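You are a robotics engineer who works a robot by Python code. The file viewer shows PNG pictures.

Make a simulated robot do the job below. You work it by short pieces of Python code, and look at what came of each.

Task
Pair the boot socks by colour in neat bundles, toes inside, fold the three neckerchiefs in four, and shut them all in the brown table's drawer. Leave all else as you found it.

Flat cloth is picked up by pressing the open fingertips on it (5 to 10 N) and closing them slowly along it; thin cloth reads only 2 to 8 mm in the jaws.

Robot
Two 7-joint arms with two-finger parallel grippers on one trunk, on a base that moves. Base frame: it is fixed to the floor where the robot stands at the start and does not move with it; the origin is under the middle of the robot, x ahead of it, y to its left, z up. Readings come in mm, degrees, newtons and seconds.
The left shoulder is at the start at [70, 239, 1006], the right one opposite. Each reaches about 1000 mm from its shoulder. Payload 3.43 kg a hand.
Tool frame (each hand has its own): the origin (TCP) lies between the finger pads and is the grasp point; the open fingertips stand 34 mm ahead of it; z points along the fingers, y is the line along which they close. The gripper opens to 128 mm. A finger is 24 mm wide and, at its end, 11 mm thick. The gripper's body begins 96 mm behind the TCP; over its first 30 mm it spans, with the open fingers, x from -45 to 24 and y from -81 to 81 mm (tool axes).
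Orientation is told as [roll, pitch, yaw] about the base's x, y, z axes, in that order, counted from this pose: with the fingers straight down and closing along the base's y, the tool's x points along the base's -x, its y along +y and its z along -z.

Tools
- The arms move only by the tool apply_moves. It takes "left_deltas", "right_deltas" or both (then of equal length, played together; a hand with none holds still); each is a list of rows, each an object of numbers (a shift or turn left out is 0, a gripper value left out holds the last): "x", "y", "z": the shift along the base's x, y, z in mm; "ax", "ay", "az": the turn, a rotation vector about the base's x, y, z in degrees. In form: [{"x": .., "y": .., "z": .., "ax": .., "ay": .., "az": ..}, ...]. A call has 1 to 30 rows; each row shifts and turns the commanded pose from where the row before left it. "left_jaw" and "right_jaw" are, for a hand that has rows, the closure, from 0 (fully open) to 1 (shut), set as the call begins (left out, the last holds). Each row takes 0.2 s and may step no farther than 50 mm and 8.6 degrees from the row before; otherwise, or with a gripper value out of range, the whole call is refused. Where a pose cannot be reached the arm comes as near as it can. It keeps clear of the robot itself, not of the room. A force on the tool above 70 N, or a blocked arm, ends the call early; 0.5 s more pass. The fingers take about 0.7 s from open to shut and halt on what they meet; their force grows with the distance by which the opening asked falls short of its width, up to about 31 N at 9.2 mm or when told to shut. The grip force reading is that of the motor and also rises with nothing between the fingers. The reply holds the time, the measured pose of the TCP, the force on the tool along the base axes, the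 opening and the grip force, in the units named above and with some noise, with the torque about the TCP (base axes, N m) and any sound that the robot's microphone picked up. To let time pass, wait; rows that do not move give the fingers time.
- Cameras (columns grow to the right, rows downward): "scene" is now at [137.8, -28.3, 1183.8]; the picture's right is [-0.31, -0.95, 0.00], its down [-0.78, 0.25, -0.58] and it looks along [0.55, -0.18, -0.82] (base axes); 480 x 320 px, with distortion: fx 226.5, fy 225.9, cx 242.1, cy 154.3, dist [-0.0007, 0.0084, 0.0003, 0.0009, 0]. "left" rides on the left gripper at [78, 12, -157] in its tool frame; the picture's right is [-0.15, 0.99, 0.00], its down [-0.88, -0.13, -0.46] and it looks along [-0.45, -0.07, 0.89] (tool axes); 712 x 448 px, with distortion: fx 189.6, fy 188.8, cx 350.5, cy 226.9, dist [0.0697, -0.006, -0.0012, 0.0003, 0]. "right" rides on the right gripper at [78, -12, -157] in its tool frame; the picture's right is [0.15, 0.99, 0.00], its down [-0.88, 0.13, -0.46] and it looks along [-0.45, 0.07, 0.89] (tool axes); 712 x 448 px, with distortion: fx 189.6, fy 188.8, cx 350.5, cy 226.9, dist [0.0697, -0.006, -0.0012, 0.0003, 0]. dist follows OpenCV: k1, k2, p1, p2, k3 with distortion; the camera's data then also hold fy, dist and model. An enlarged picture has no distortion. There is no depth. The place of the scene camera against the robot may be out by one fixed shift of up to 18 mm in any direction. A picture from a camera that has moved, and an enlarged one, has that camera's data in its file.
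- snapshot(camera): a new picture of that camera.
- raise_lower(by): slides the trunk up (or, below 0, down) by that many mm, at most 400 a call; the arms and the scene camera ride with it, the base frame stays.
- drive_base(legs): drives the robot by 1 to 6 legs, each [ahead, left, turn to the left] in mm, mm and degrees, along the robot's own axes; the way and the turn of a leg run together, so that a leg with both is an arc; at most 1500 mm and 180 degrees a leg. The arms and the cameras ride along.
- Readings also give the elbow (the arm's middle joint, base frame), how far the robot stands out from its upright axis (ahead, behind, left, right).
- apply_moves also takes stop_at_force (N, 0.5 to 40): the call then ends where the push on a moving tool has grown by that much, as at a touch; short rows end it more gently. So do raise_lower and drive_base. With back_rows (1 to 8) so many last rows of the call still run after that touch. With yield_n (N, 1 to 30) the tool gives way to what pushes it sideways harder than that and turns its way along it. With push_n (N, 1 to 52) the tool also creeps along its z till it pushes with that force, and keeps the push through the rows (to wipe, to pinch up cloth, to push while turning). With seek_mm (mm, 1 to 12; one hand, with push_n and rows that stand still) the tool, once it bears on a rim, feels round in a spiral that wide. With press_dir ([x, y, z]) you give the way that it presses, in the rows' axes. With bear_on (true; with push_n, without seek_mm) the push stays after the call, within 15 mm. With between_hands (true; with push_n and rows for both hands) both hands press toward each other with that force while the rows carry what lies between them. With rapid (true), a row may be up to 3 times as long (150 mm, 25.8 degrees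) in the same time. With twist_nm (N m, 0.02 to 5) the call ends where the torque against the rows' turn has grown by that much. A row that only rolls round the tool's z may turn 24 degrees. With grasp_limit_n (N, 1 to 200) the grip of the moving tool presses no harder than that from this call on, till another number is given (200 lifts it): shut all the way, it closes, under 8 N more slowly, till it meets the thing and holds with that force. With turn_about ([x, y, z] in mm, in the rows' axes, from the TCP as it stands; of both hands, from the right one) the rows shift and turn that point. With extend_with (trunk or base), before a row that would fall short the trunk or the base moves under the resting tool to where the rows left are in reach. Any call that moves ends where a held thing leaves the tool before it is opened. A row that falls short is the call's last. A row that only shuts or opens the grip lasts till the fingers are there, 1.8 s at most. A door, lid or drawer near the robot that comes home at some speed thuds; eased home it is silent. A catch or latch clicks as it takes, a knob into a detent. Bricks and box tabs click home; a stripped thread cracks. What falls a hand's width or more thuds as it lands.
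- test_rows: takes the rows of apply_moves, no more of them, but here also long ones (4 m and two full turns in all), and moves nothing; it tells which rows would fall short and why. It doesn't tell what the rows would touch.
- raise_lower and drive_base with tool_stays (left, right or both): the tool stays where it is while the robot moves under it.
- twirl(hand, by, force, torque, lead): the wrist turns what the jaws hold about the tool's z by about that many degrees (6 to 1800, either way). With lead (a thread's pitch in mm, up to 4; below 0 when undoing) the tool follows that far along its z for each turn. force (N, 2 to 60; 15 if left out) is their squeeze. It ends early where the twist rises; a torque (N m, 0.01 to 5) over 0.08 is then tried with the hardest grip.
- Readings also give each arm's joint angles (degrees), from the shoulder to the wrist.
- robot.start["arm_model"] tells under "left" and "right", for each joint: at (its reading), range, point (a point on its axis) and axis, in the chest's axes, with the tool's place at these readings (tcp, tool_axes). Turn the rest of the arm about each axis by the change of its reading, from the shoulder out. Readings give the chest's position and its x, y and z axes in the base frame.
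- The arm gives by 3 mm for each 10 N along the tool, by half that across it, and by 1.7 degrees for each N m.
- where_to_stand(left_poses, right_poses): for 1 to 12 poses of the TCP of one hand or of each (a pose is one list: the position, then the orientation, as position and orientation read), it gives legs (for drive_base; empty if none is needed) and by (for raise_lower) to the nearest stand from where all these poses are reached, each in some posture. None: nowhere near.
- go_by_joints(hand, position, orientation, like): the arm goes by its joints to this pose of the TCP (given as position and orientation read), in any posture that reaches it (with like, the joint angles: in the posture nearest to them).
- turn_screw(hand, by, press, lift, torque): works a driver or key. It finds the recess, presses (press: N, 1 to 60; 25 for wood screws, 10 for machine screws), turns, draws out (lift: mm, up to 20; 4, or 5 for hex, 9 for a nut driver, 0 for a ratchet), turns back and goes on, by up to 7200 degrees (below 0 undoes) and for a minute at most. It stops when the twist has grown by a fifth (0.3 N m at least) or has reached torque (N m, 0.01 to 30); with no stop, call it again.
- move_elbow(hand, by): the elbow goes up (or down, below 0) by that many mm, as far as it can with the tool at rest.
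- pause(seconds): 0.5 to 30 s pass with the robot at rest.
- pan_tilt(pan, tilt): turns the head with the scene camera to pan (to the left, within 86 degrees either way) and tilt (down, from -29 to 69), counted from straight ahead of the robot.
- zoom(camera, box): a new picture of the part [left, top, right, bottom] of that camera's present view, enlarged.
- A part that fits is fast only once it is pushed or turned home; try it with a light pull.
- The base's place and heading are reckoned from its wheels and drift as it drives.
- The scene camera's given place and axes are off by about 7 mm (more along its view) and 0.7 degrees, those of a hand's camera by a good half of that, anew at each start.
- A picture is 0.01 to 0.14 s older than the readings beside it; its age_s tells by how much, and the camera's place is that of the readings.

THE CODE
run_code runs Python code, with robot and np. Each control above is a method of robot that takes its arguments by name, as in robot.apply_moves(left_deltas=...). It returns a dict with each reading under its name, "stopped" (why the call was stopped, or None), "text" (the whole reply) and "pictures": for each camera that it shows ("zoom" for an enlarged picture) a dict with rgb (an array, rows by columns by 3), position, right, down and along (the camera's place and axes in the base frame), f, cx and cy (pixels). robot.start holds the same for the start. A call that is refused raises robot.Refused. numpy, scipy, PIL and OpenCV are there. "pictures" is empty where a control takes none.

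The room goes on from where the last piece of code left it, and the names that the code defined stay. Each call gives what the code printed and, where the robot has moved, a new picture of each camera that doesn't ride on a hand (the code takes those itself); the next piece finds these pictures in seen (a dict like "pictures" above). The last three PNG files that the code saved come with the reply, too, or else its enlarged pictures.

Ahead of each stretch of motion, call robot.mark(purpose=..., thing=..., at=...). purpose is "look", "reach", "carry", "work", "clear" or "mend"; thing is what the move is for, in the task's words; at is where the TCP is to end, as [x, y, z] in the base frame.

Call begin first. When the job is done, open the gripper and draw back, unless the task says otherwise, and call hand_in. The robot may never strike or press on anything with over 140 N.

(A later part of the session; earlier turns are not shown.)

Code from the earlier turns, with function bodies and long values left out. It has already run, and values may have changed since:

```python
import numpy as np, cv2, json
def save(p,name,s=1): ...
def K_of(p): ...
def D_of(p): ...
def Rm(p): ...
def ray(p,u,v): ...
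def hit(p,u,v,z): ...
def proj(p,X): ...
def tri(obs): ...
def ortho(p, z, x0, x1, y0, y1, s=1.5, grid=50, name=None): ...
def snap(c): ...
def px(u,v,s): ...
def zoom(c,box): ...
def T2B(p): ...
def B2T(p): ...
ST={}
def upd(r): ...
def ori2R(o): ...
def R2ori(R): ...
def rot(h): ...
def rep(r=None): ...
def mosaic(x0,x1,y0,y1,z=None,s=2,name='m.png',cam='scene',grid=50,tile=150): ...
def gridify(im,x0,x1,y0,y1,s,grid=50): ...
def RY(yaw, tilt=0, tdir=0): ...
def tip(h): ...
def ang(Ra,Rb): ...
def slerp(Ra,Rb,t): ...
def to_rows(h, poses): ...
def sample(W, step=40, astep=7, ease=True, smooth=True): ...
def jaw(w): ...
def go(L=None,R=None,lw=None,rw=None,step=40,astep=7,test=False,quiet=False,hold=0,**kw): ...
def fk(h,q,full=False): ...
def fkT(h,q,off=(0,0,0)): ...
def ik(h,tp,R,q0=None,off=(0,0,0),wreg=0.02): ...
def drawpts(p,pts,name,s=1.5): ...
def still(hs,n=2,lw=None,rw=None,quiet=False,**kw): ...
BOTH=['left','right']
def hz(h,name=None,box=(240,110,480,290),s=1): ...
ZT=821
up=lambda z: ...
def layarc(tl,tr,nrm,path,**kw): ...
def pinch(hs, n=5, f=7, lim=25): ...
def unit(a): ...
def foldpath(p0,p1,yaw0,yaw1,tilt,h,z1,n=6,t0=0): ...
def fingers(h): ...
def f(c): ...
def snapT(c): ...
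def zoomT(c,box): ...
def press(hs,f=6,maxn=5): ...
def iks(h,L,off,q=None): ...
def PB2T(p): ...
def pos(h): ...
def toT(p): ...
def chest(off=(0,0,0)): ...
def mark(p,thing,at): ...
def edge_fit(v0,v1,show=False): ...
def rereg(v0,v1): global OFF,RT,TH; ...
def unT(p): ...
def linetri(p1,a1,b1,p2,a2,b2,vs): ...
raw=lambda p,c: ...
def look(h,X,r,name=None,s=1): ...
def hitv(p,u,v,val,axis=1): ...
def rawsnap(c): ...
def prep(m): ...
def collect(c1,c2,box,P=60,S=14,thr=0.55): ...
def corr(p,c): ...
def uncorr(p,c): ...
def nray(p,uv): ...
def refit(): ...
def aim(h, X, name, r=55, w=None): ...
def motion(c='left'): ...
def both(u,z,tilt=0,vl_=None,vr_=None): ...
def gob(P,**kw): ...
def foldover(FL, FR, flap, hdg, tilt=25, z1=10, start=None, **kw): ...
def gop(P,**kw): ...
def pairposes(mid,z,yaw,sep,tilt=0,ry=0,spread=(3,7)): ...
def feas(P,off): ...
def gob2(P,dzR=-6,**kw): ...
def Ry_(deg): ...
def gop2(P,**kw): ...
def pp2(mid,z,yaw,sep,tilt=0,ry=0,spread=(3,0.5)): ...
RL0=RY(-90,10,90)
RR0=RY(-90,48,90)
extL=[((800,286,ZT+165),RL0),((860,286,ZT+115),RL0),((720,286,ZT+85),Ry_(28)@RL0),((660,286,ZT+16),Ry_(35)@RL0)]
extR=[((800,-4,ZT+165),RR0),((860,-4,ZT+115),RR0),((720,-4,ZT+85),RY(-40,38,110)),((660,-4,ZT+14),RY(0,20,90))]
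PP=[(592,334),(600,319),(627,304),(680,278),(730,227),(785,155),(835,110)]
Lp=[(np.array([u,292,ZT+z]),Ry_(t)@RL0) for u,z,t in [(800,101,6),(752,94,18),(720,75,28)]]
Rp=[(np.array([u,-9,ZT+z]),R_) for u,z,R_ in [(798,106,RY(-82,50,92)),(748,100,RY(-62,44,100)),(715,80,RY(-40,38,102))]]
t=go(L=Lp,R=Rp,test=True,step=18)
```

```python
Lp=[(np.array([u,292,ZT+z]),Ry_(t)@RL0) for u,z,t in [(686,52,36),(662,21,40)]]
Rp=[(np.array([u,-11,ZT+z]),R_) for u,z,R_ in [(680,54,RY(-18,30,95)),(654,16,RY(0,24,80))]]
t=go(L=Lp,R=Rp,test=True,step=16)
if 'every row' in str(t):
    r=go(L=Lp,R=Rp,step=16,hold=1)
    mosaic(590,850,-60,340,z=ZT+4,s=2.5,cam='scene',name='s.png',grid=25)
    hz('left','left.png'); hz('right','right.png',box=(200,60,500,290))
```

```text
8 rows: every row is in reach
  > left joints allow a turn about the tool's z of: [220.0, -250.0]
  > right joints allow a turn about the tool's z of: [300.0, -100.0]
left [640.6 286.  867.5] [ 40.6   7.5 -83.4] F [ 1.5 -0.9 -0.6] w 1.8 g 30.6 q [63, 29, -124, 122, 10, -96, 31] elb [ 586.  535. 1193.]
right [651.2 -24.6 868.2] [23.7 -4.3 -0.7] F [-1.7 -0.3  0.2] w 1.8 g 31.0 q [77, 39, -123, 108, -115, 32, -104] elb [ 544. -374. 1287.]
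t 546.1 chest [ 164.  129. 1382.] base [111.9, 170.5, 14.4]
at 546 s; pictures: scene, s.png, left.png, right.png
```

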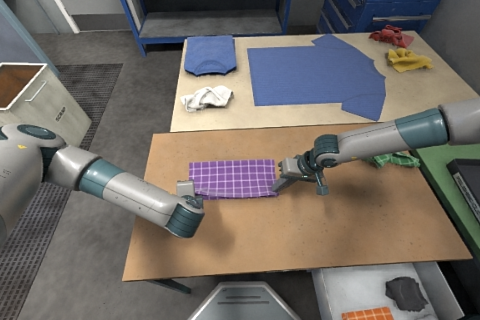

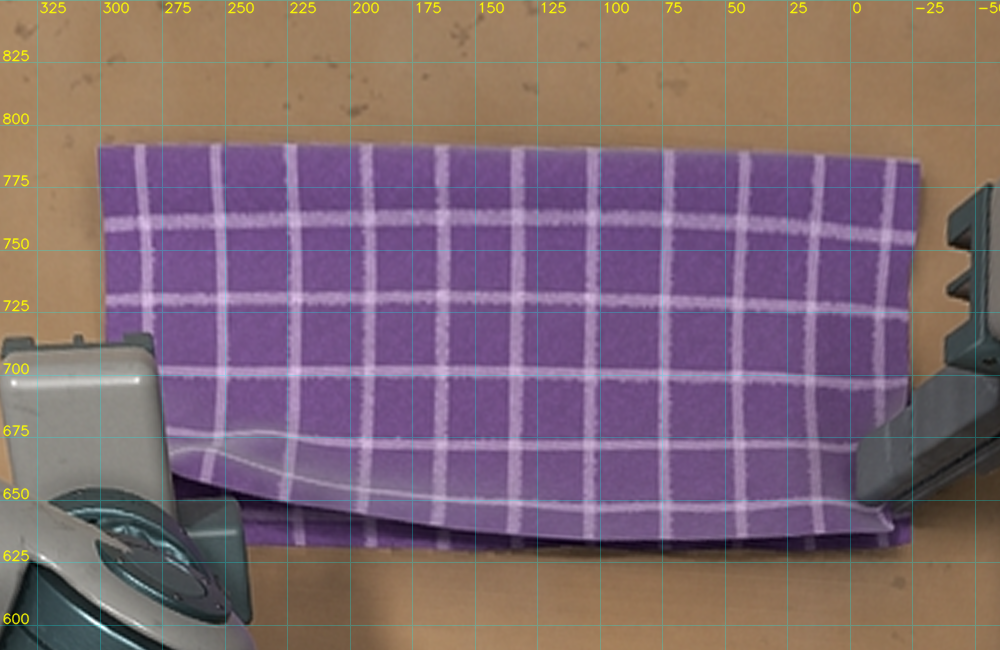

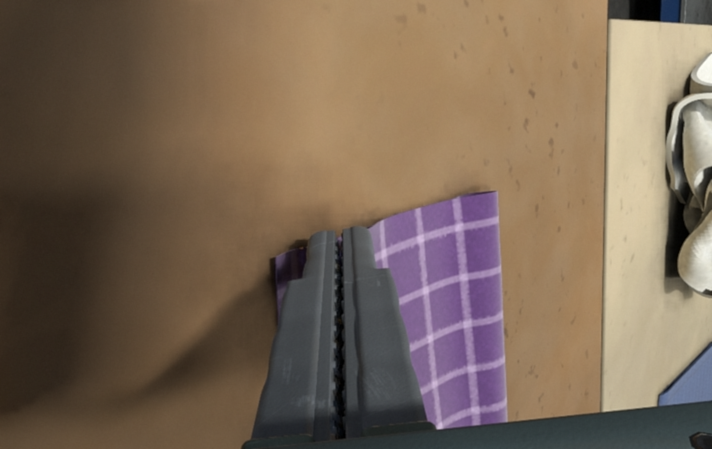

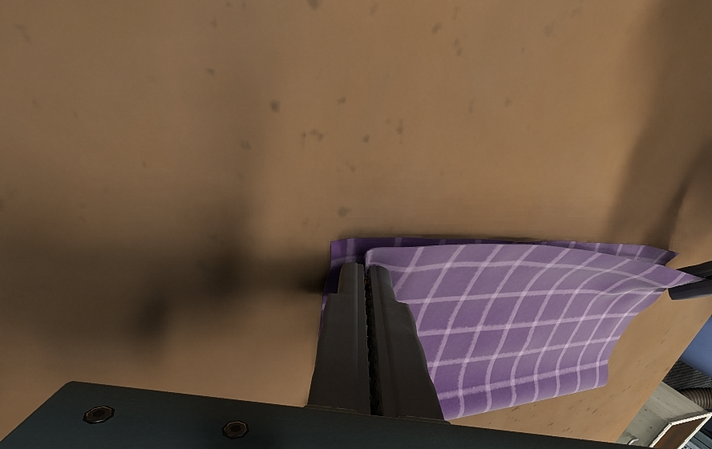

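```python
mark('clear','purple neckerchief',(620,300,ZT+100))
still(BOTH,3,lw=16,rw=16,quiet=True)
Lp=[(tip('left')+np.array([-17,0,12]),None),(tip('left')+np.array([-45,15,55]),None)]
Rp=[(tip('right')+np.array([0,-12,14]),None),(tip('right')+np.array([0,-22,60]),None)]
r=go(L=Lp,R=Rp,step=20)
mosaic(590,850,-60,340,z=ZT+4,s=2.5,cam='scene',name='s.png',grid=25)
# reach of the two-handed second fold, either way
for name,vs,ve,sg in (('to right',275,14,1),('to left',-2,259,-1)):
  for tl in (30,20):
    a=pairposes((702,vs),ZT+10,0,110,0,0,spread=(5,2)); m=pairposes((702,137),ZT+100,0,110,0,0,spread=(5,2)); b=pairposes((702,ve),ZT+22,0,110,sg*tl,0,spread=(5,2))
    print(name,tl); t=go(L=[(a[0][0]+up(60),a[0][1]),a[0],m[0],b[0]],R=[(a[1][0]+up(60),a[1][1]),a[1],m[1],b[1]],test=True,step=120,astep=25)
```

```text
> left joints allow a turn about the tool's z of: [230.0, -250.0]
  > right joints allow a turn about the tool's z of: [290.0, -80.0]
left [595.9 301.5 922.2] [ 40.6   7.5 -83.5] F [ 0.1 -0.8 -1.6] w 15.8 g 0.0 q [65, 32, -124, 135, 10, -106, 33] elb [ 583.  553. 1205.]
right [651.7 -46.9 928.3] [23.7 -4.3 -0.7] F [-2.4 -0.5 -0.6] w 15.8 g 0.2 q [85, 43, -124, 114, -109, 34, -107] elb [ 531. -402. 1335.]
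t 548.6 chest [ 164.  129. 1383.] base [111.9, 170.5, 14.4]
to right 30
9 rows: left hand would fall short: row 9 (row 9: the arm would meet the robot's body; short by 24.0 mm and 4.0 degrees; the last pose is in reach with the trunk moved by -150.0 mm; with extend_with the robot looks for a place from which the rows are in reach)
to right 20
9 rows: every row is in reach
to left 30
9 rows: right hand would fall short: row 9 (row 9: the arm would meet the robot's body; short by 23.0 mm and 4.0 degrees; the last pose is in reach with the trunk moved by -150.0 mm; with extend_with the robot looks for a place from which the rows are in reach)
to left 20
9 rows: every row is in reach
at 549 s; pictures: scene, s.png
```

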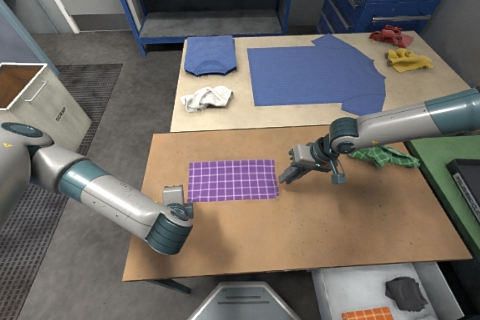

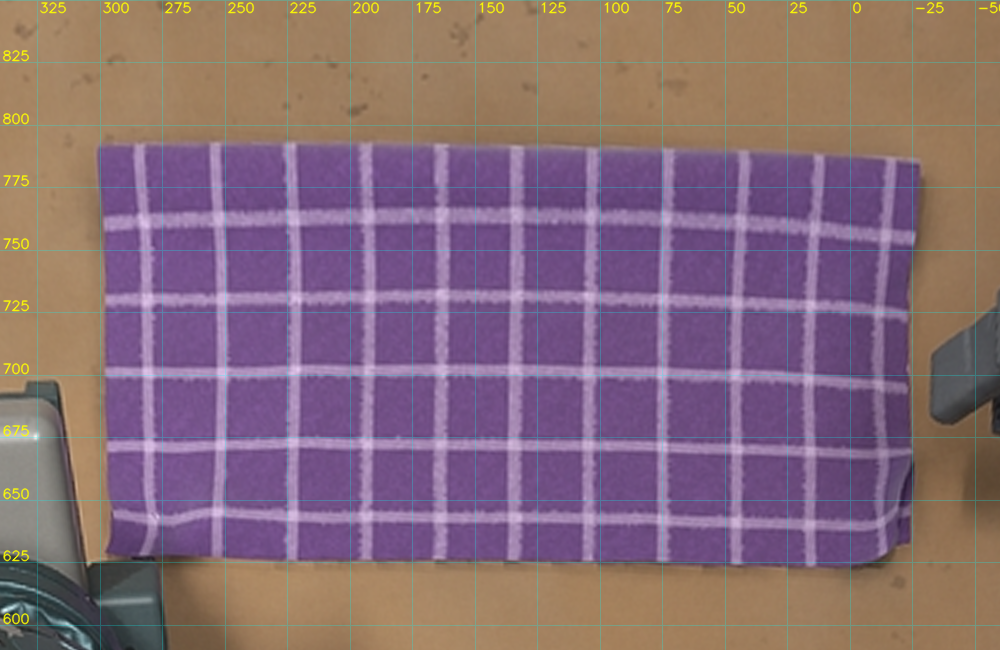

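```python
SEP=114.
def pp2(mid,z,yaw,sep,tilt=0,ry=0,spread=(3,1)): return pairposes(mid,z,yaw,sep,tilt,ry,spread=spread)
pl_,pr_=pp2((707,277.5),ZT+32,0,SEP,-2.5,0)
Lp=[((700,330,915),RY(-125,18,20)),((765,310,885),RY(-170,3,200)),(pl_[0],pl_[1])]
Rp=[((645,60,915),RY(0,12,90)),((640,190,895),RY(0,2,0)),(pr_[0],pr_[1])]
t=go(L=Lp,R=Rp,test=True,astep=8,step=35)
if 'every row' in str(t):
    mark('reach','purple neckerchief',(707,277,ZT+36))
    r=go(L=Lp,R=Rp,lw=44,rw=44,astep=8,step=35,hold=1)
    aim('left',np.array([764,277.5,ZT+1.]),'left.png'); aim('right',np.array([650,277.5,ZT+1.]),'right.png')
```

```text
16 rows: every row is in reach
  > left joints allow a turn about the tool's z of: [50.0, -170.0]
  > right joints allow a turn about the tool's z of: [170.0, -80.0]
left [765.8 278.6 886.7] [  2.4  -3.1 179.6] F [1.3 0.3 1.5] w 43.9 g 0.1 q [83, 29, -121, 88, 88, -55, -117] elb [ 633.  527. 1319.]
right [650.  278.6 887. ] [-2.6 -1.   0. ] F [-0.8 -0.7  0.4] w 43.6 g 0.1 q [78, -13, -119, 78, -98, 65, -87] elb [ 622.   -8. 1286.]
t 553.3 chest [ 165.  132. 1383.] base [111.9, 170.5, 14.4]
at 553 s; pictures: scene, left.png, right.png
```

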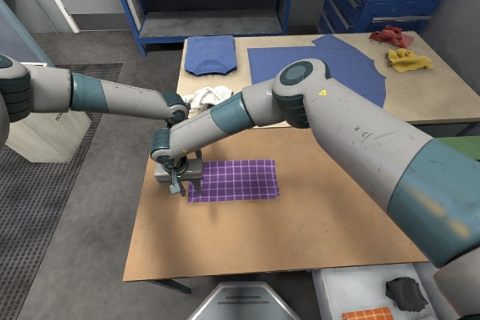

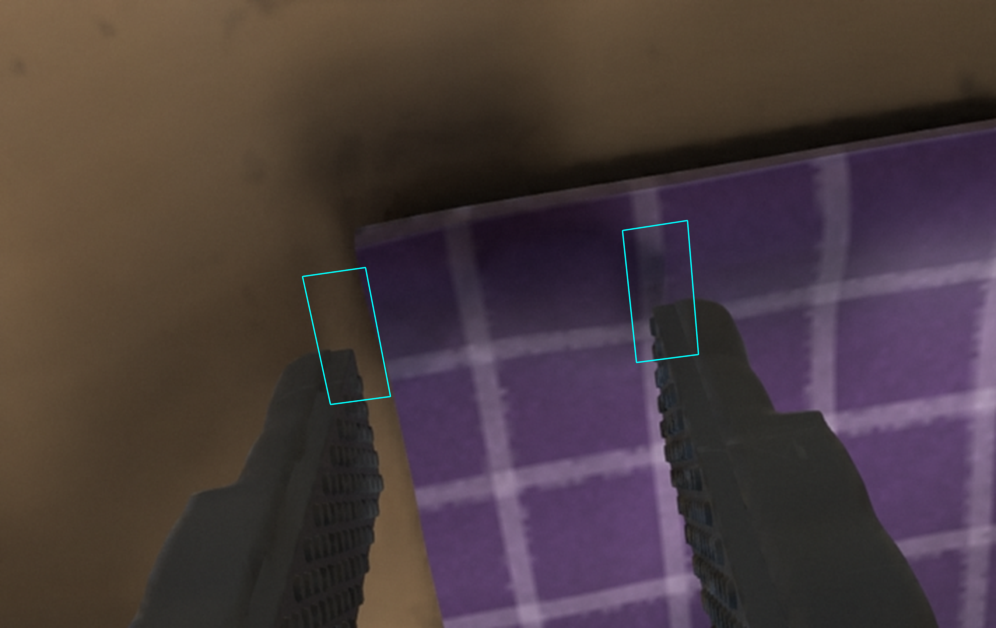

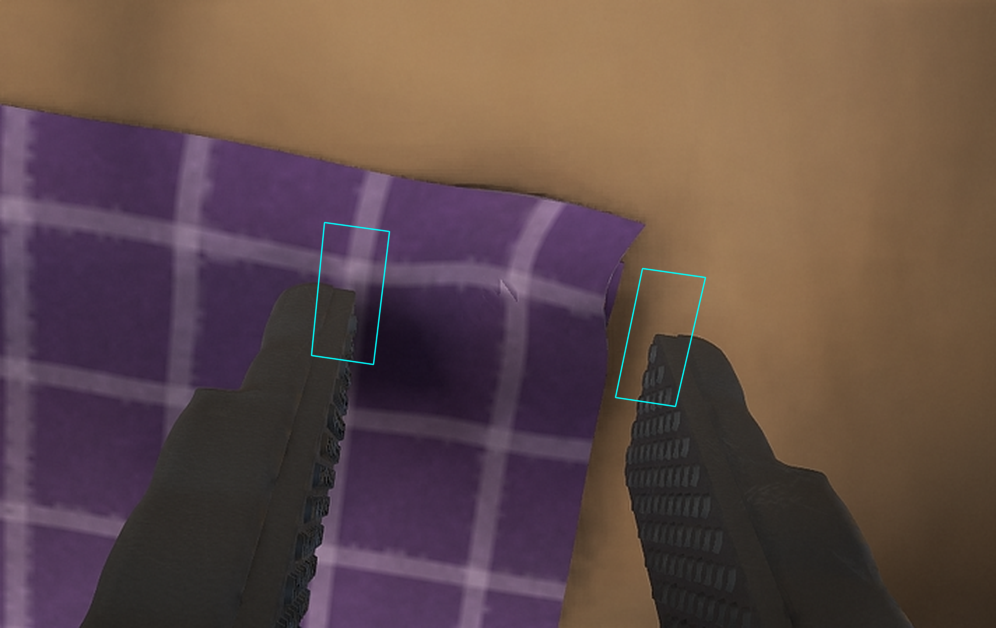

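```python
GL=np.array([764,279.5,ZT]); GR=np.array([650,277.5,ZT])
r=go(L=[(GL+up(7),pl_[1])],R=[(GR+up(7),pr_[1])],quiet=True,step=15)
r=go(L=[(GL+up(3),pl_[1])],R=[(GR+up(3),pr_[1])],push_n=8,hold=3,quiet=True)
for i in range(3):
    if min(ST['left_force'][2],ST['right_force'][2])>5.5: break
    still(BOTH,3,push_n=8,quiet=True)
for h in BOTH: print(tip(h).round(1),ST[h+'_force'])
hz('left','left.png',box=(290,160,430,260)); hz('right','right.png',box=(290,160,430,260))
```

```text
[764.1 279.3 821.8] [-0.2, 0.7, 8.9]
[650.  276.8 822.1] [-0.3, -1.3, 8.3]
at 556 s; pictures: scene, left.png, right.png
```

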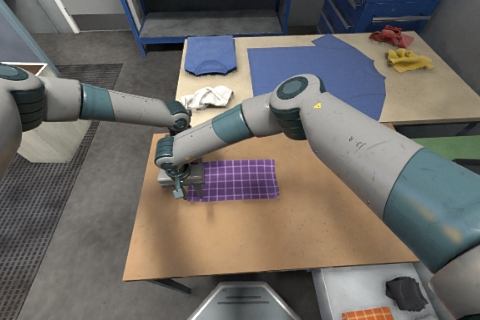

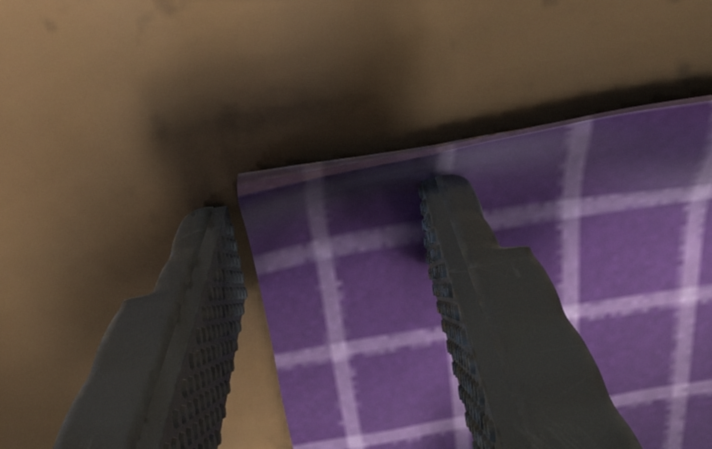

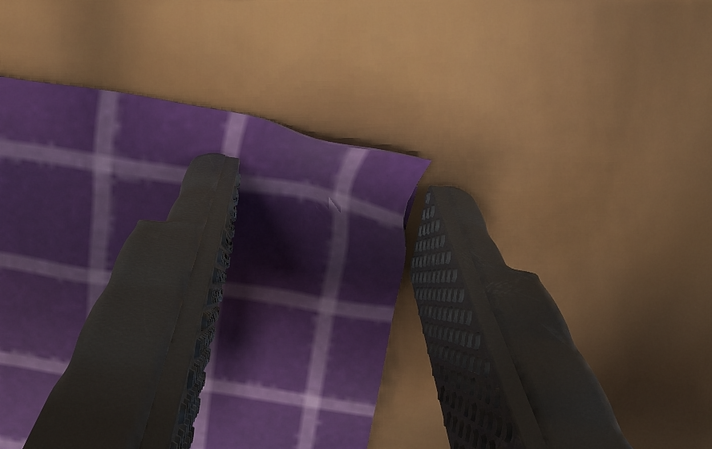

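```python
r=still(BOTH,6,lw=0,rw=0,push_n=8,grasp_limit_n=31)
for h in BOTH: print(tip(h).round(1))
hz('left','left.png',box=(290,160,430,260)); hz('right','right.png',box=(290,160,430,260))
mosaic(590,850,-60,340,z=ZT+4,s=2.5,cam='scene',name='s.png',grid=25)
```

```text
> left joints allow a turn about the tool's z of: [50.0, -170.0]
  > right joints allow a turn about the tool's z of: [170.0, -80.0]
left [765.5 280.5 855.8] [   2.5   -2.8 -179.9] F [-2.1  0.6  8.4] w 3.2 g 30.6 q [80, 28, -121, 85, 86, -53, -117] elb [ 631.  522. 1295.]
right [650.6 278.3 856.2] [-2.5 -1.   0. ] F [ 1.4 -0.6  8. ] w 2.9 g 30.6 q [75, -13, -120, 74, -100, 64, -89] elb [ 614.   -5. 1259.]
t 557.2 chest [ 163.  131. 1382.] base [111.9, 170.5, 14.4]
[763.8 279.  821.9]
[651.2 276.8 822.2]
at 557 s; pictures: scene, left.png, right.png, s.png
```

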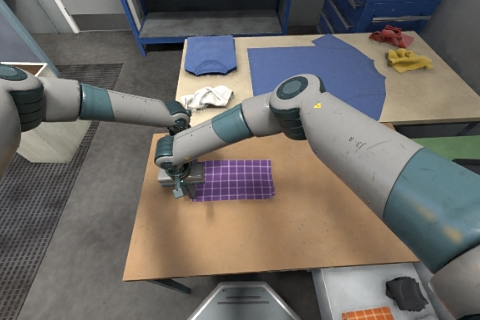

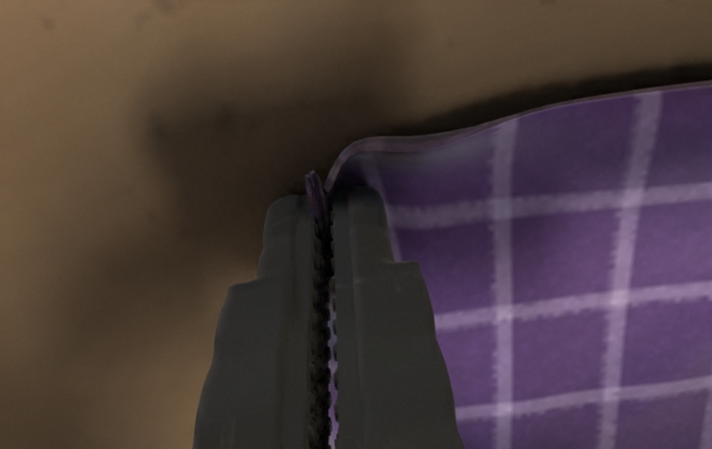

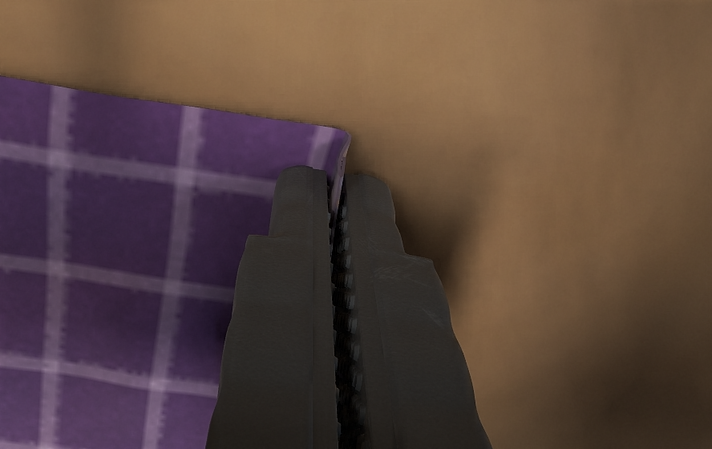

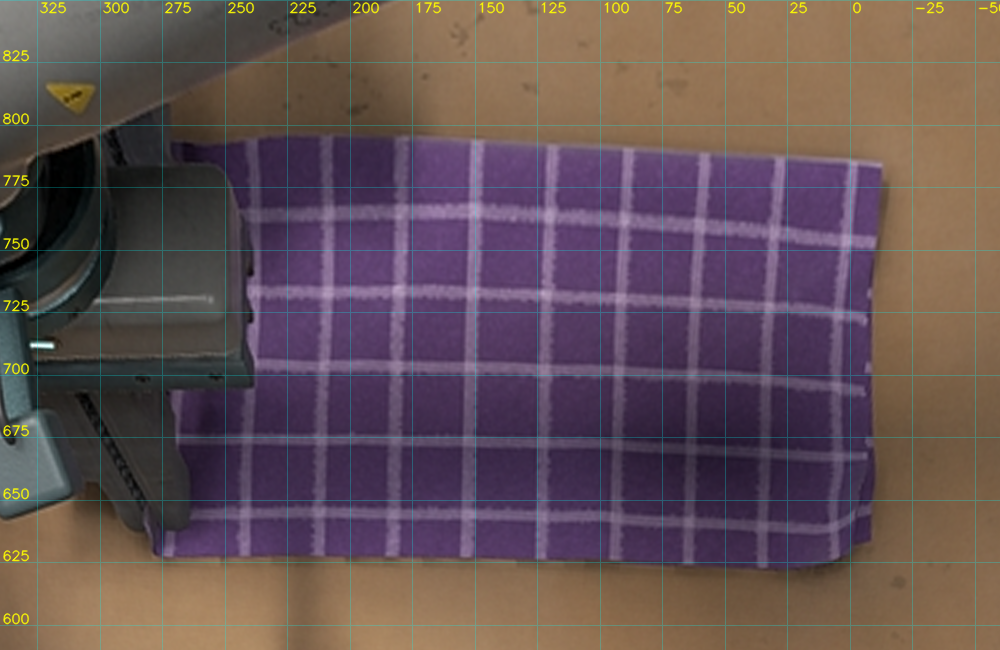

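```python
SEP=112.
P=[((707,264),ZT+42,0,SEP,-4,0),((707,228),ZT+80,0,SEP,-2,0),((707,180),ZT+94,0,SEP,3,0),((707,135),ZT+88,0,SEP,10,0),((706,98),ZT+70,0,SEP,16,0)]
t=gop2(P+[((706,31),ZT+22,0,SEP,22,0)],test=True)
if 'every row' in str(t):
    mark('work','purple neckerchief',(706,18,ZT+55))
    r=gop2(P,step=18)
    mosaic(590,850,-60,340,z=ZT+4,s=2.5,cam='scene',name='s.png',grid=25)
    hz('left','left.png'); hz('right','right.png')
```

```text
9 rows: every row is in reach
  > left joints allow a turn about the tool's z of: [60.0, -170.0]
  > right joints allow a turn about the tool's z of: [170.0, -100.0]
left [764.   88.7 920.6] [ -15.9   -3.  -179.1] F [0.1 0.5 0.2] w 2.5 g 30.7 q [83, -2, -120, 68, 93, -76, -105] elb [ 659.  299. 1318.]
right [648.4  88.2 921. ] [16.2 -1.2 -0.3] F [-0.8 -0.4  0.5] w 2.5 g 31.0 q [81, 23, -117, 109, -112, 48, -89] elb [ 607. -274. 1305.]
t 561.4 chest [ 165.  129. 1384.] base [111.9, 170.5, 14.4]
at 561 s; pictures: scene, s.png, left.png, right.png
```

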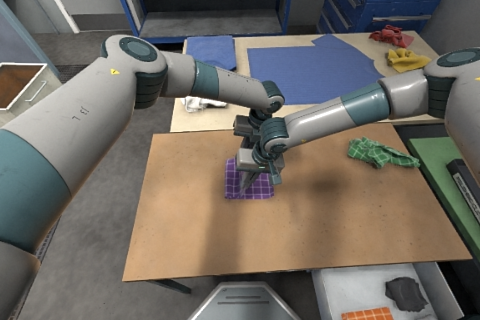

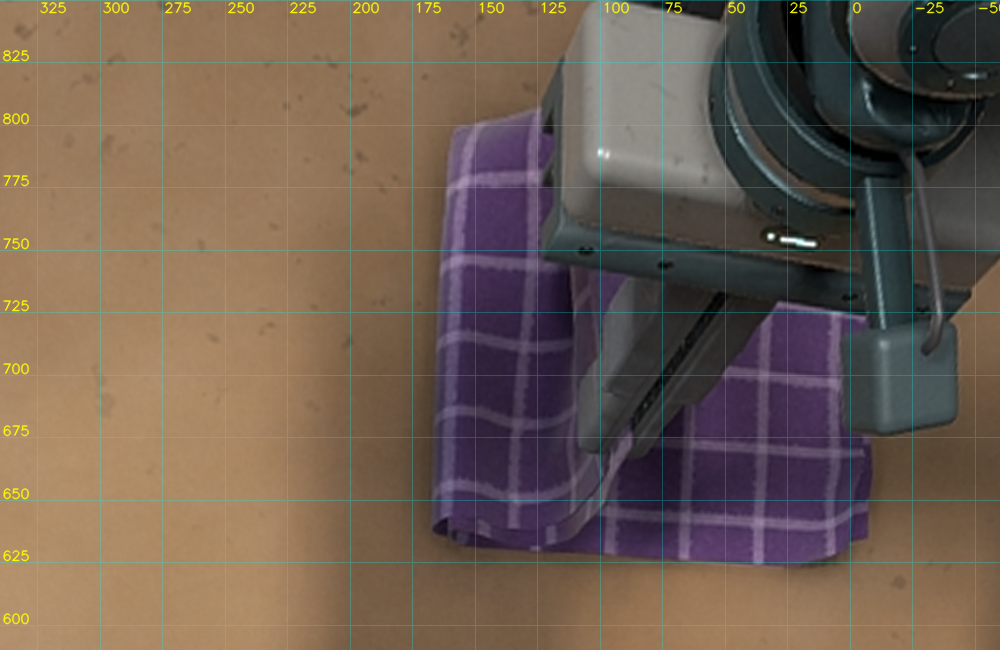

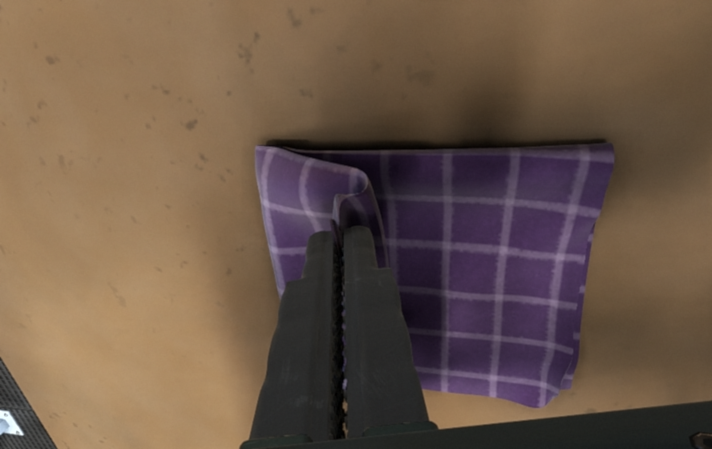

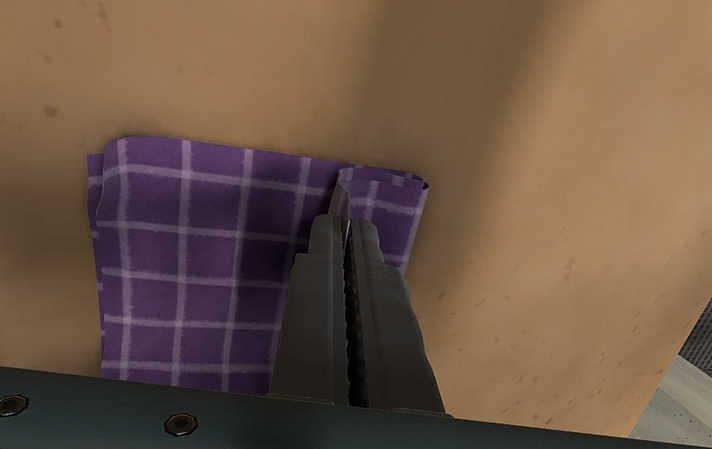

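```python
P=[((706,82),ZT+95,0,SEP,17,0),((706,62),ZT+76,0,SEP,19,0)]
r=gop2(P,step=16)
mosaic(590,850,-60,240,z=ZT+4,s=2.5,cam='scene',name='s.png',grid=25)
hz('left','left.png'); hz('right','right.png')
```

```text
> left joints allow a turn about the tool's z of: [60.0, -170.0]
  > right joints allow a turn about the tool's z of: [170.0, -90.0]
left [764.1  51.4 929.6] [ -19.    -2.9 -179.2] F [0.5 1.3 0.1] w 2.5 g 31.0 q [83, -9, -121, 60, 96, -80, -107] elb [ 648.  250. 1315.]
right [649.   51.4 929. ] [18.8 -0.7 -0.4] F [-1.4 -0.4  0. ] w 2.5 g 30.9 q [82, 29, -118, 112, -110, 45, -94] elb [ 589. -315. 1315.]
t 563.0 chest [ 165.  128. 1383.] base [111.9, 170.5, 14.4]
at 563 s; pictures: scene, s.png, left.png, right.png
```

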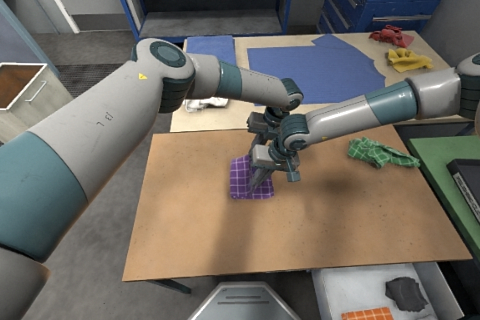

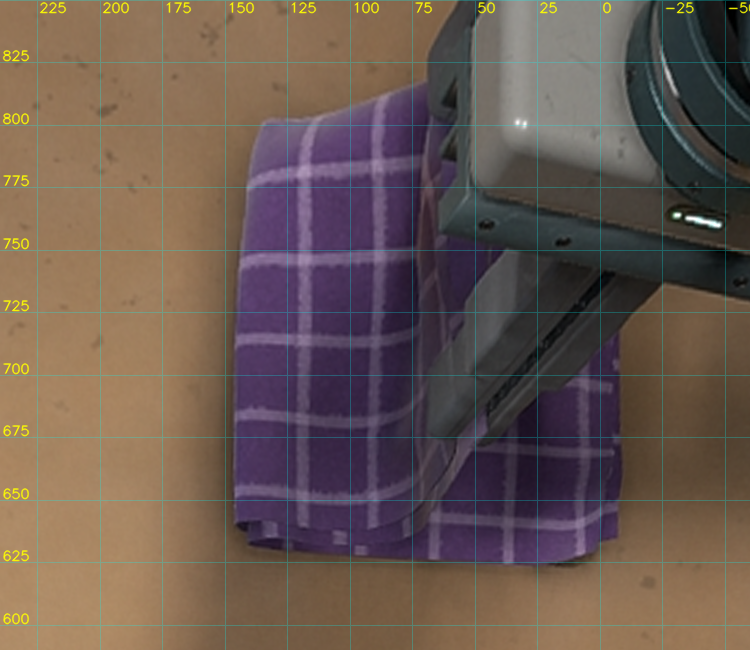

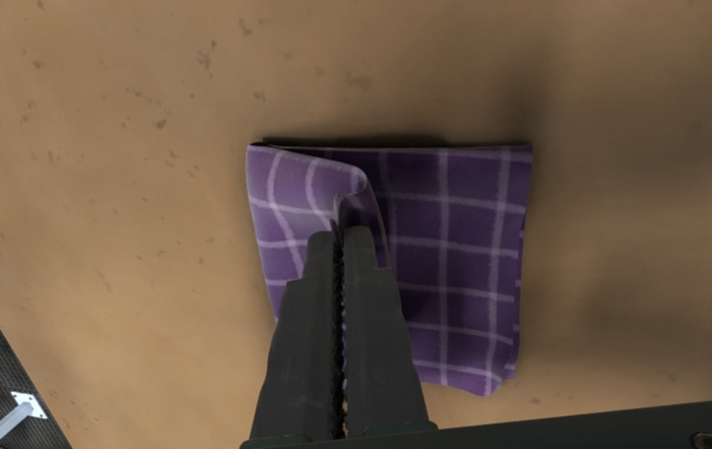

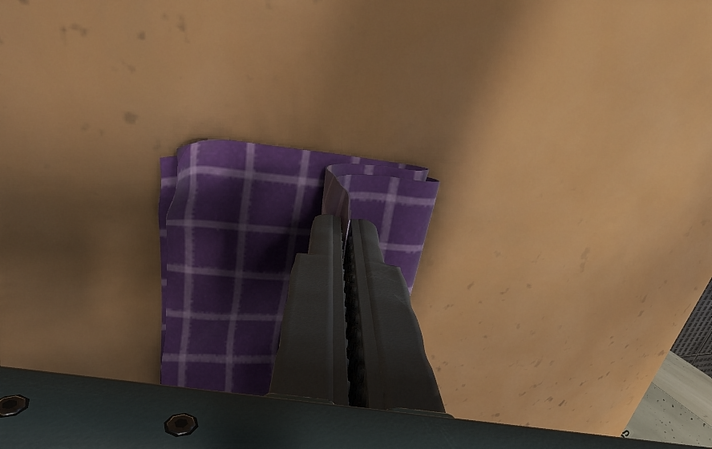

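```python
P=[((706,40),ZT+50,0,SEP,22,0),((706,27),ZT+20,0,SEP,23,0)]
t=gop2(P,test=True)
r=gop2(P,step=14,hold=1)
mosaic(590,850,-60,240,z=ZT+6,s=2.5,cam='scene',name='s.png',grid=25)
hz('left','left.png',box=(290,150,430,260)); hz('right','right.png',box=(290,150,430,260))
```

```text
3 rows: every row is in reach
  > left joints allow a turn about the tool's z of: [50.0, -170.0]
  > right joints allow a turn about the tool's z of: [170.0, -90.0]
left [763.8  13.3 872.2] [ -23.2   -2.6 -178.7] F [0.5 1.2 0. ] w 2.5 g 31.2 q [71, -20, -117, 35, 87, -85, -116] elb [ 596.  173. 1239.]
right [649.3  14.2 872.4] [23.3 -1.  -0.4] F [-1.2 -0.9  0.7] w 2.5 g 30.9 q [76, 34, -120, 106, -110, 36, -103] elb [ 562. -346. 1279.]
t 565.5 chest [ 165.  127. 1383.] base [111.9, 170.5, 14.4]
at 566 s; pictures: scene, s.png, left.png, right.png
```

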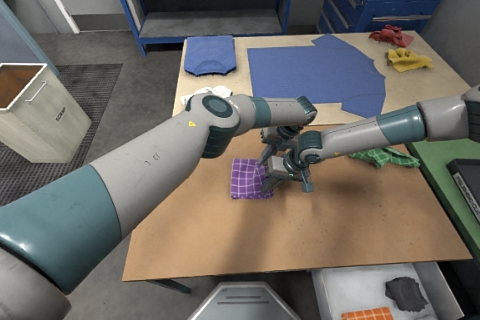

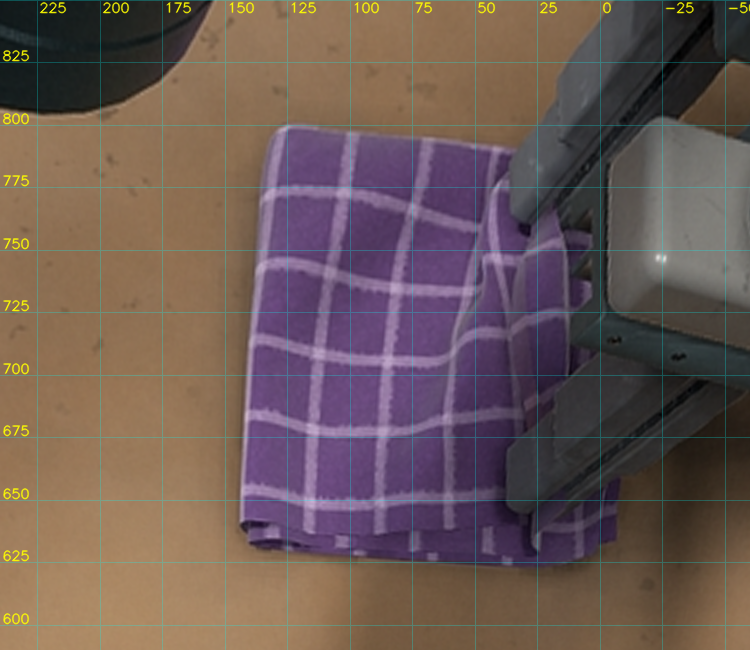

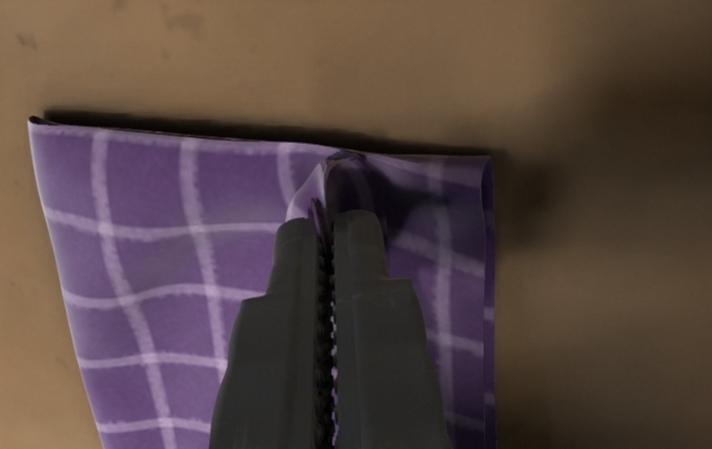

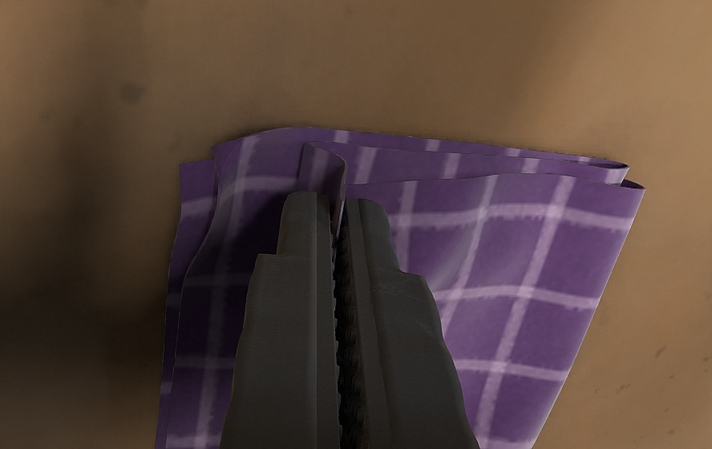

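```python
P=[((706,14),ZT+23,0,SEP,19,0),((706,-20),ZT+25,0,SEP+2,8,0),((706,-22),ZT+65,0,SEP+6,2,0)]
t=gop2(P,test=True)
if 'every row' in str(t):
    mark('clear','purple neckerchief',(706,-22,ZT+99))
    still(BOTH,2,lw=16,rw=16,quiet=True)
    r=gop2(P,lw=28,rw=28,step=9,astep=3,hold=1)
    mosaic(590,850,-60,240,z=ZT+6,s=2.5,cam='scene',name='s.png',grid=25)
    mosaic(600,820,-50,170,z=ZT+6,s=3.5,cam='left',name='left.png',grid=25); mosaic(600,820,-50,170,z=ZT+6,s=3.5,cam='right',name='right.png',grid=25)
```

```text
5 rows: every row is in reach
  > left joints allow a turn about the tool's z of: [60.0, -170.0]
  > right joints allow a turn about the tool's z of: [280.0, -90.0]
left [766.1 -23.1 920.2] [ -2.1  -3.  179.8] F [ 0.6 -0.1  0.2] w 27.4 g 0.0 q [77, -8, -108, 59, 90, -72, -109] elb [ 644.  259. 1280.]
right [646.5 -22.5 919.9] [ 2.1 -0.9  0.3] F [-0.6  0.1  0.6] w 27.7 g 0.1 q [86, 28, -124, 113, -110, 57, -92] elb [ 596. -311. 1340.]
t 569.0 chest [ 165.  128. 1382.] base [111.9, 170.5, 14.4]
at 569 s; pictures: scene, s.png, left.png, right.png
```

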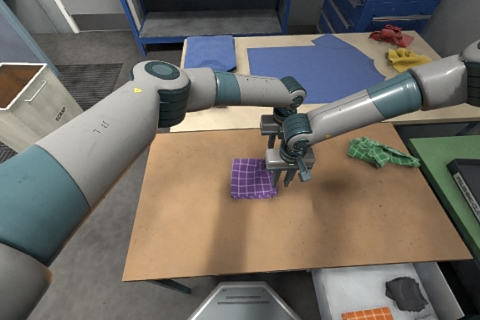

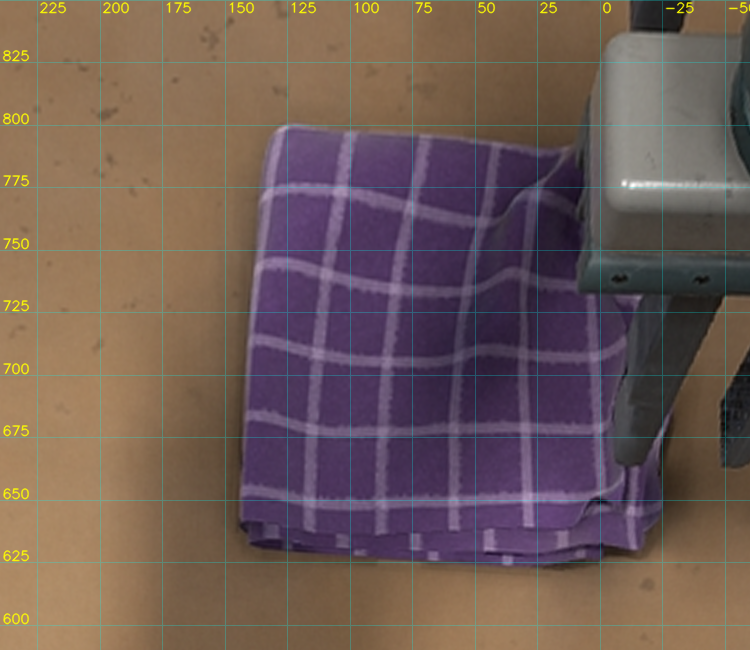

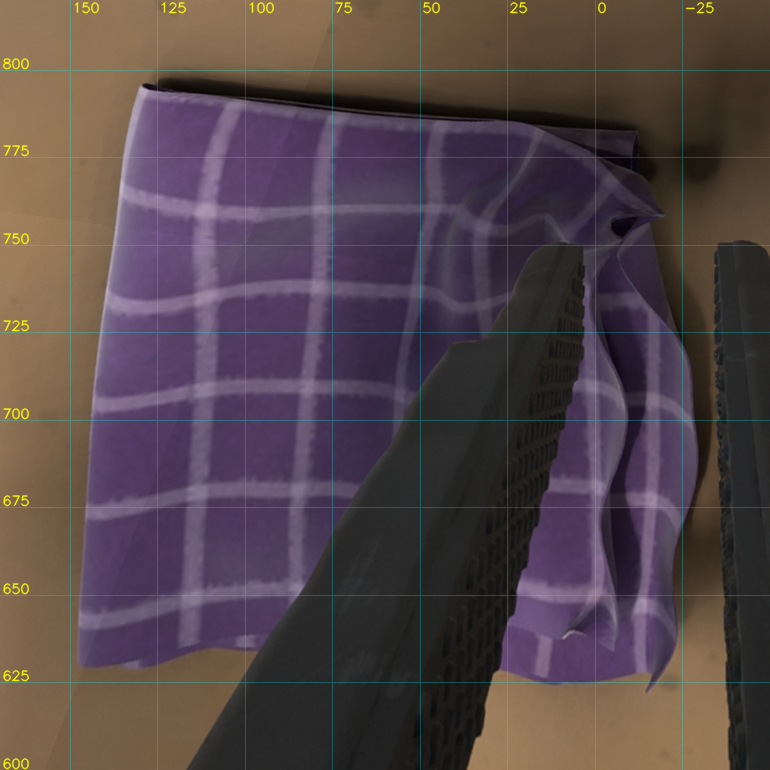

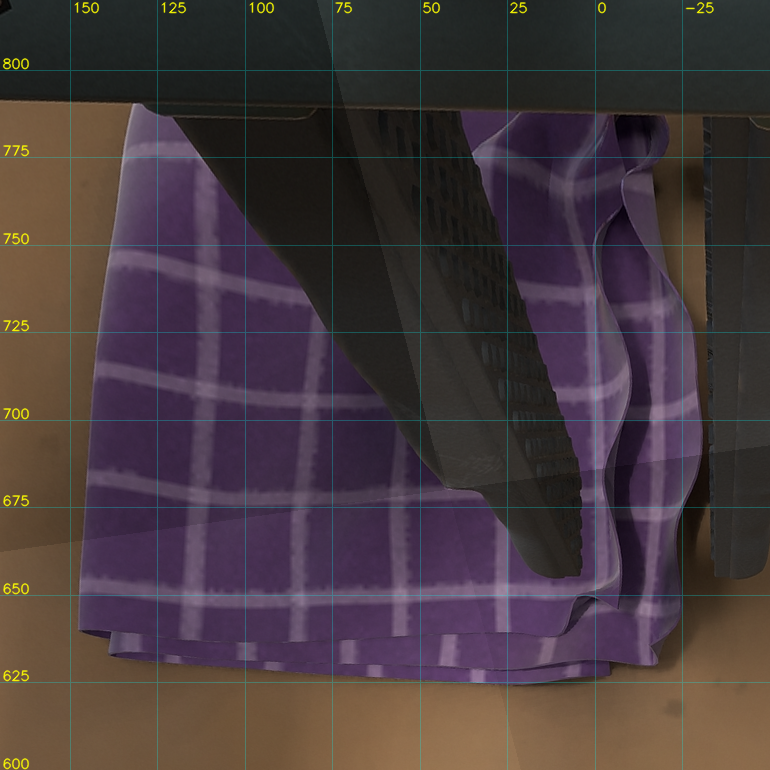

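```python
SEP=111.
pl_,pr_=pp2((707.5,26),ZT,0,SEP,0,0,spread=(3,2))
Lp=[(pl_[0]+up(52),pl_[1]),(pl_[0]+up(12),pl_[1])]; Rp=[(pr_[0]+up(52),pr_[1]),(pr_[0]+up(12),pr_[1])]
t=go(L=Lp,R=Rp,test=True)
if 'every row' in str(t):
    mark('reach','purple neckerchief',(707,26,ZT+39))
    r=go(L=Lp,R=Rp,lw=44,rw=44,step=20,quiet=True)
    r=go(L=[(pl_[0]+up(7),pl_[1])],R=[(pr_[0]+up(7),pr_[1])],push_n=8,hold=3,quiet=True)
    for i in range(3):
        if min(ST['left_force'][2],ST['right_force'][2])>5.5: break
        still(BOTH,3,push_n=8,quiet=True)
    for h in BOTH: print(tip(h).round(1),ST[h+'_force'])
    hz('left','left.png',box=(280,150,440,260)); hz('right','right.png',box=(280,150,440,260))
```

```text
4 rows: every row is in reach
[762.9  25.8 823.2] [0.5, 1.0, 7.8]
[652.1  26.1 824.1] [0.7, -1.8, 8.2]
at 575 s; pictures: scene, left.png, right.png
```

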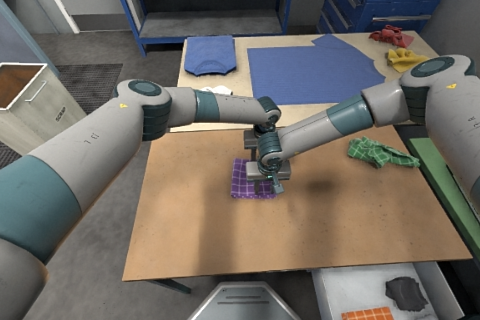

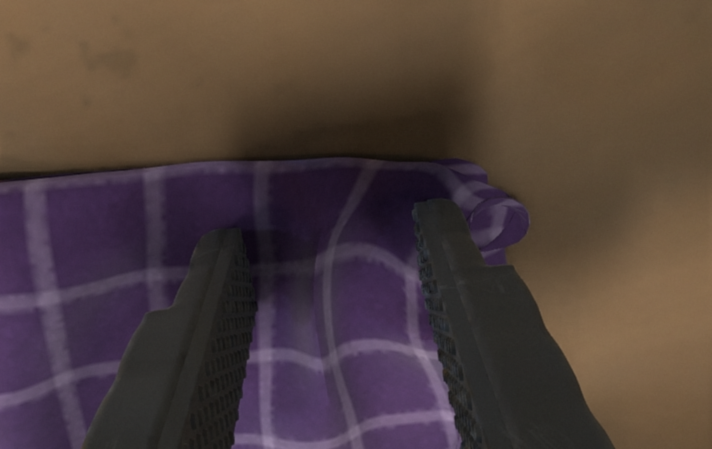

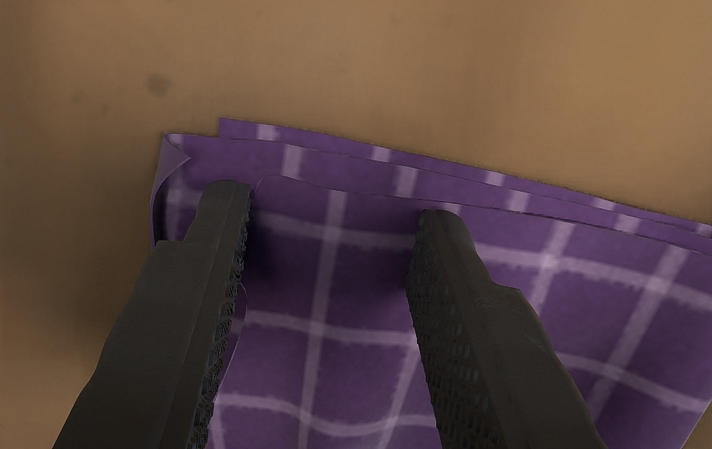

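```python
r=still(BOTH,6,lw=0,rw=0,push_n=8,grasp_limit_n=31)
for h in BOTH: print(tip(h).round(1))
hz('left','left.png',box=(280,150,440,260)); hz('right','right.png',box=(280,150,440,260))
```

```text
> left joints allow a turn about the tool's z of: [60.0, -170.0]
  > right joints allow a turn about the tool's z of: [170.0, -90.0]
left [764.5  25.5 857.2] [ 1.000e-01 -2.700e+00  1.798e+02] F [ 1.8 -0.1  7. ] w 2.5 g 31.2 q [72, -2, -110, 62, 86, -66, -111] elb [ 642.  304. 1243.]
right [651.1  25.9 858.4] [-0.1 -2.2 -0.2] F [-0.9 -1.2  8.3] w 12.2 g 30.1 q [79, 20, -123, 104, -115, 58, -87] elb [ 613. -250. 1286.]
t 577.1 chest [ 164.  129. 1382.] base [111.9, 170.5, 14.4]
[762.9  25.4 823.2]
[652.4  25.8 824.4]
at 577 s; pictures: scene, left.png, right.png
```

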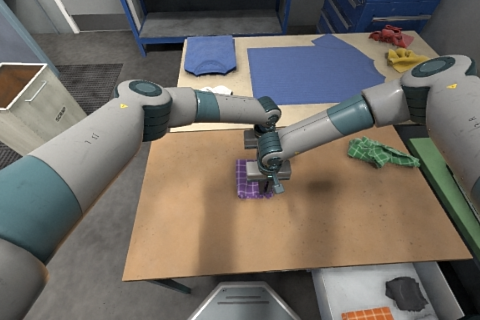

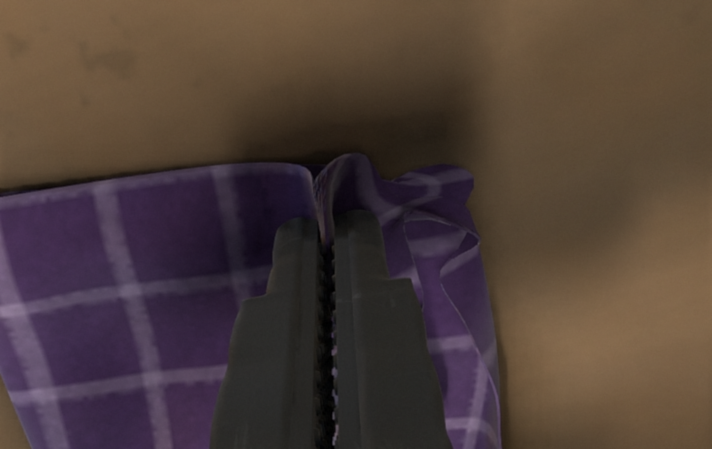

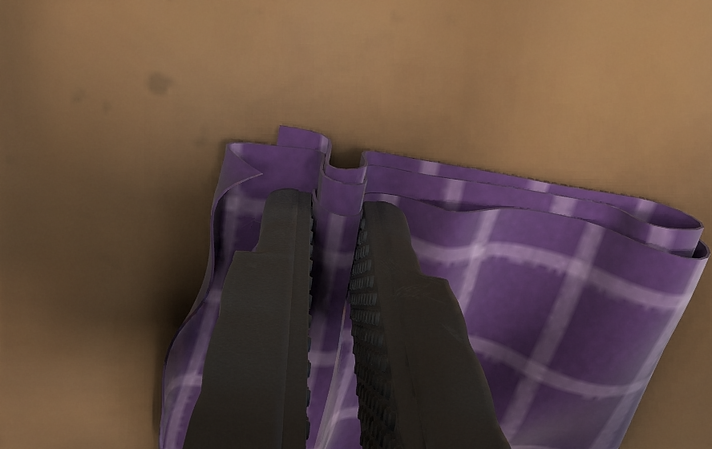

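```python
SEP=109.5
def pp2(mid,z,yaw,sep,tilt=0,ry=0,spread=(3,2)): return pairposes(mid,z,yaw,sep,tilt,ry,spread=spread)
mark('carry','purple neckerchief',(707,50,ZT+130))
r=gop2([((707,32),ZT+40,0,SEP,0,0),((707,48),ZT+85,0,SEP,0,0)],step=15,hold=1)
hz('left','left.png'); hz('right','right.png'); look('scene',np.array([700,50,ZT+40.]),110,'s.png',2)
```

```text
> left joints allow a turn about the tool's z of: [60.0, -170.0]
  > right joints allow a turn about the tool's z of: [170.0, -90.0]
left [763.   48.5 936. ] [ 1.000e-01 -3.000e+00  1.798e+02] F [ 1.  -0.6  0.2] w 2.5 g 31.5 q [80, 4, -108, 75, 88, -70, -106] elb [ 660.  347. 1297.]
right [651.2  48.1 937.5] [ 0.  -1.6  0.3] F [-0.1 -0.4  0.2] w 11.5 g 27.7 q [86, 19, -119, 110, -108, 63, -86] elb [ 622. -247. 1337.]
t 579.0 chest [ 165.  129. 1383.] base [111.9, 170.5, 14.4]
at 579 s; pictures: scene, left.png, right.png, s.png
```

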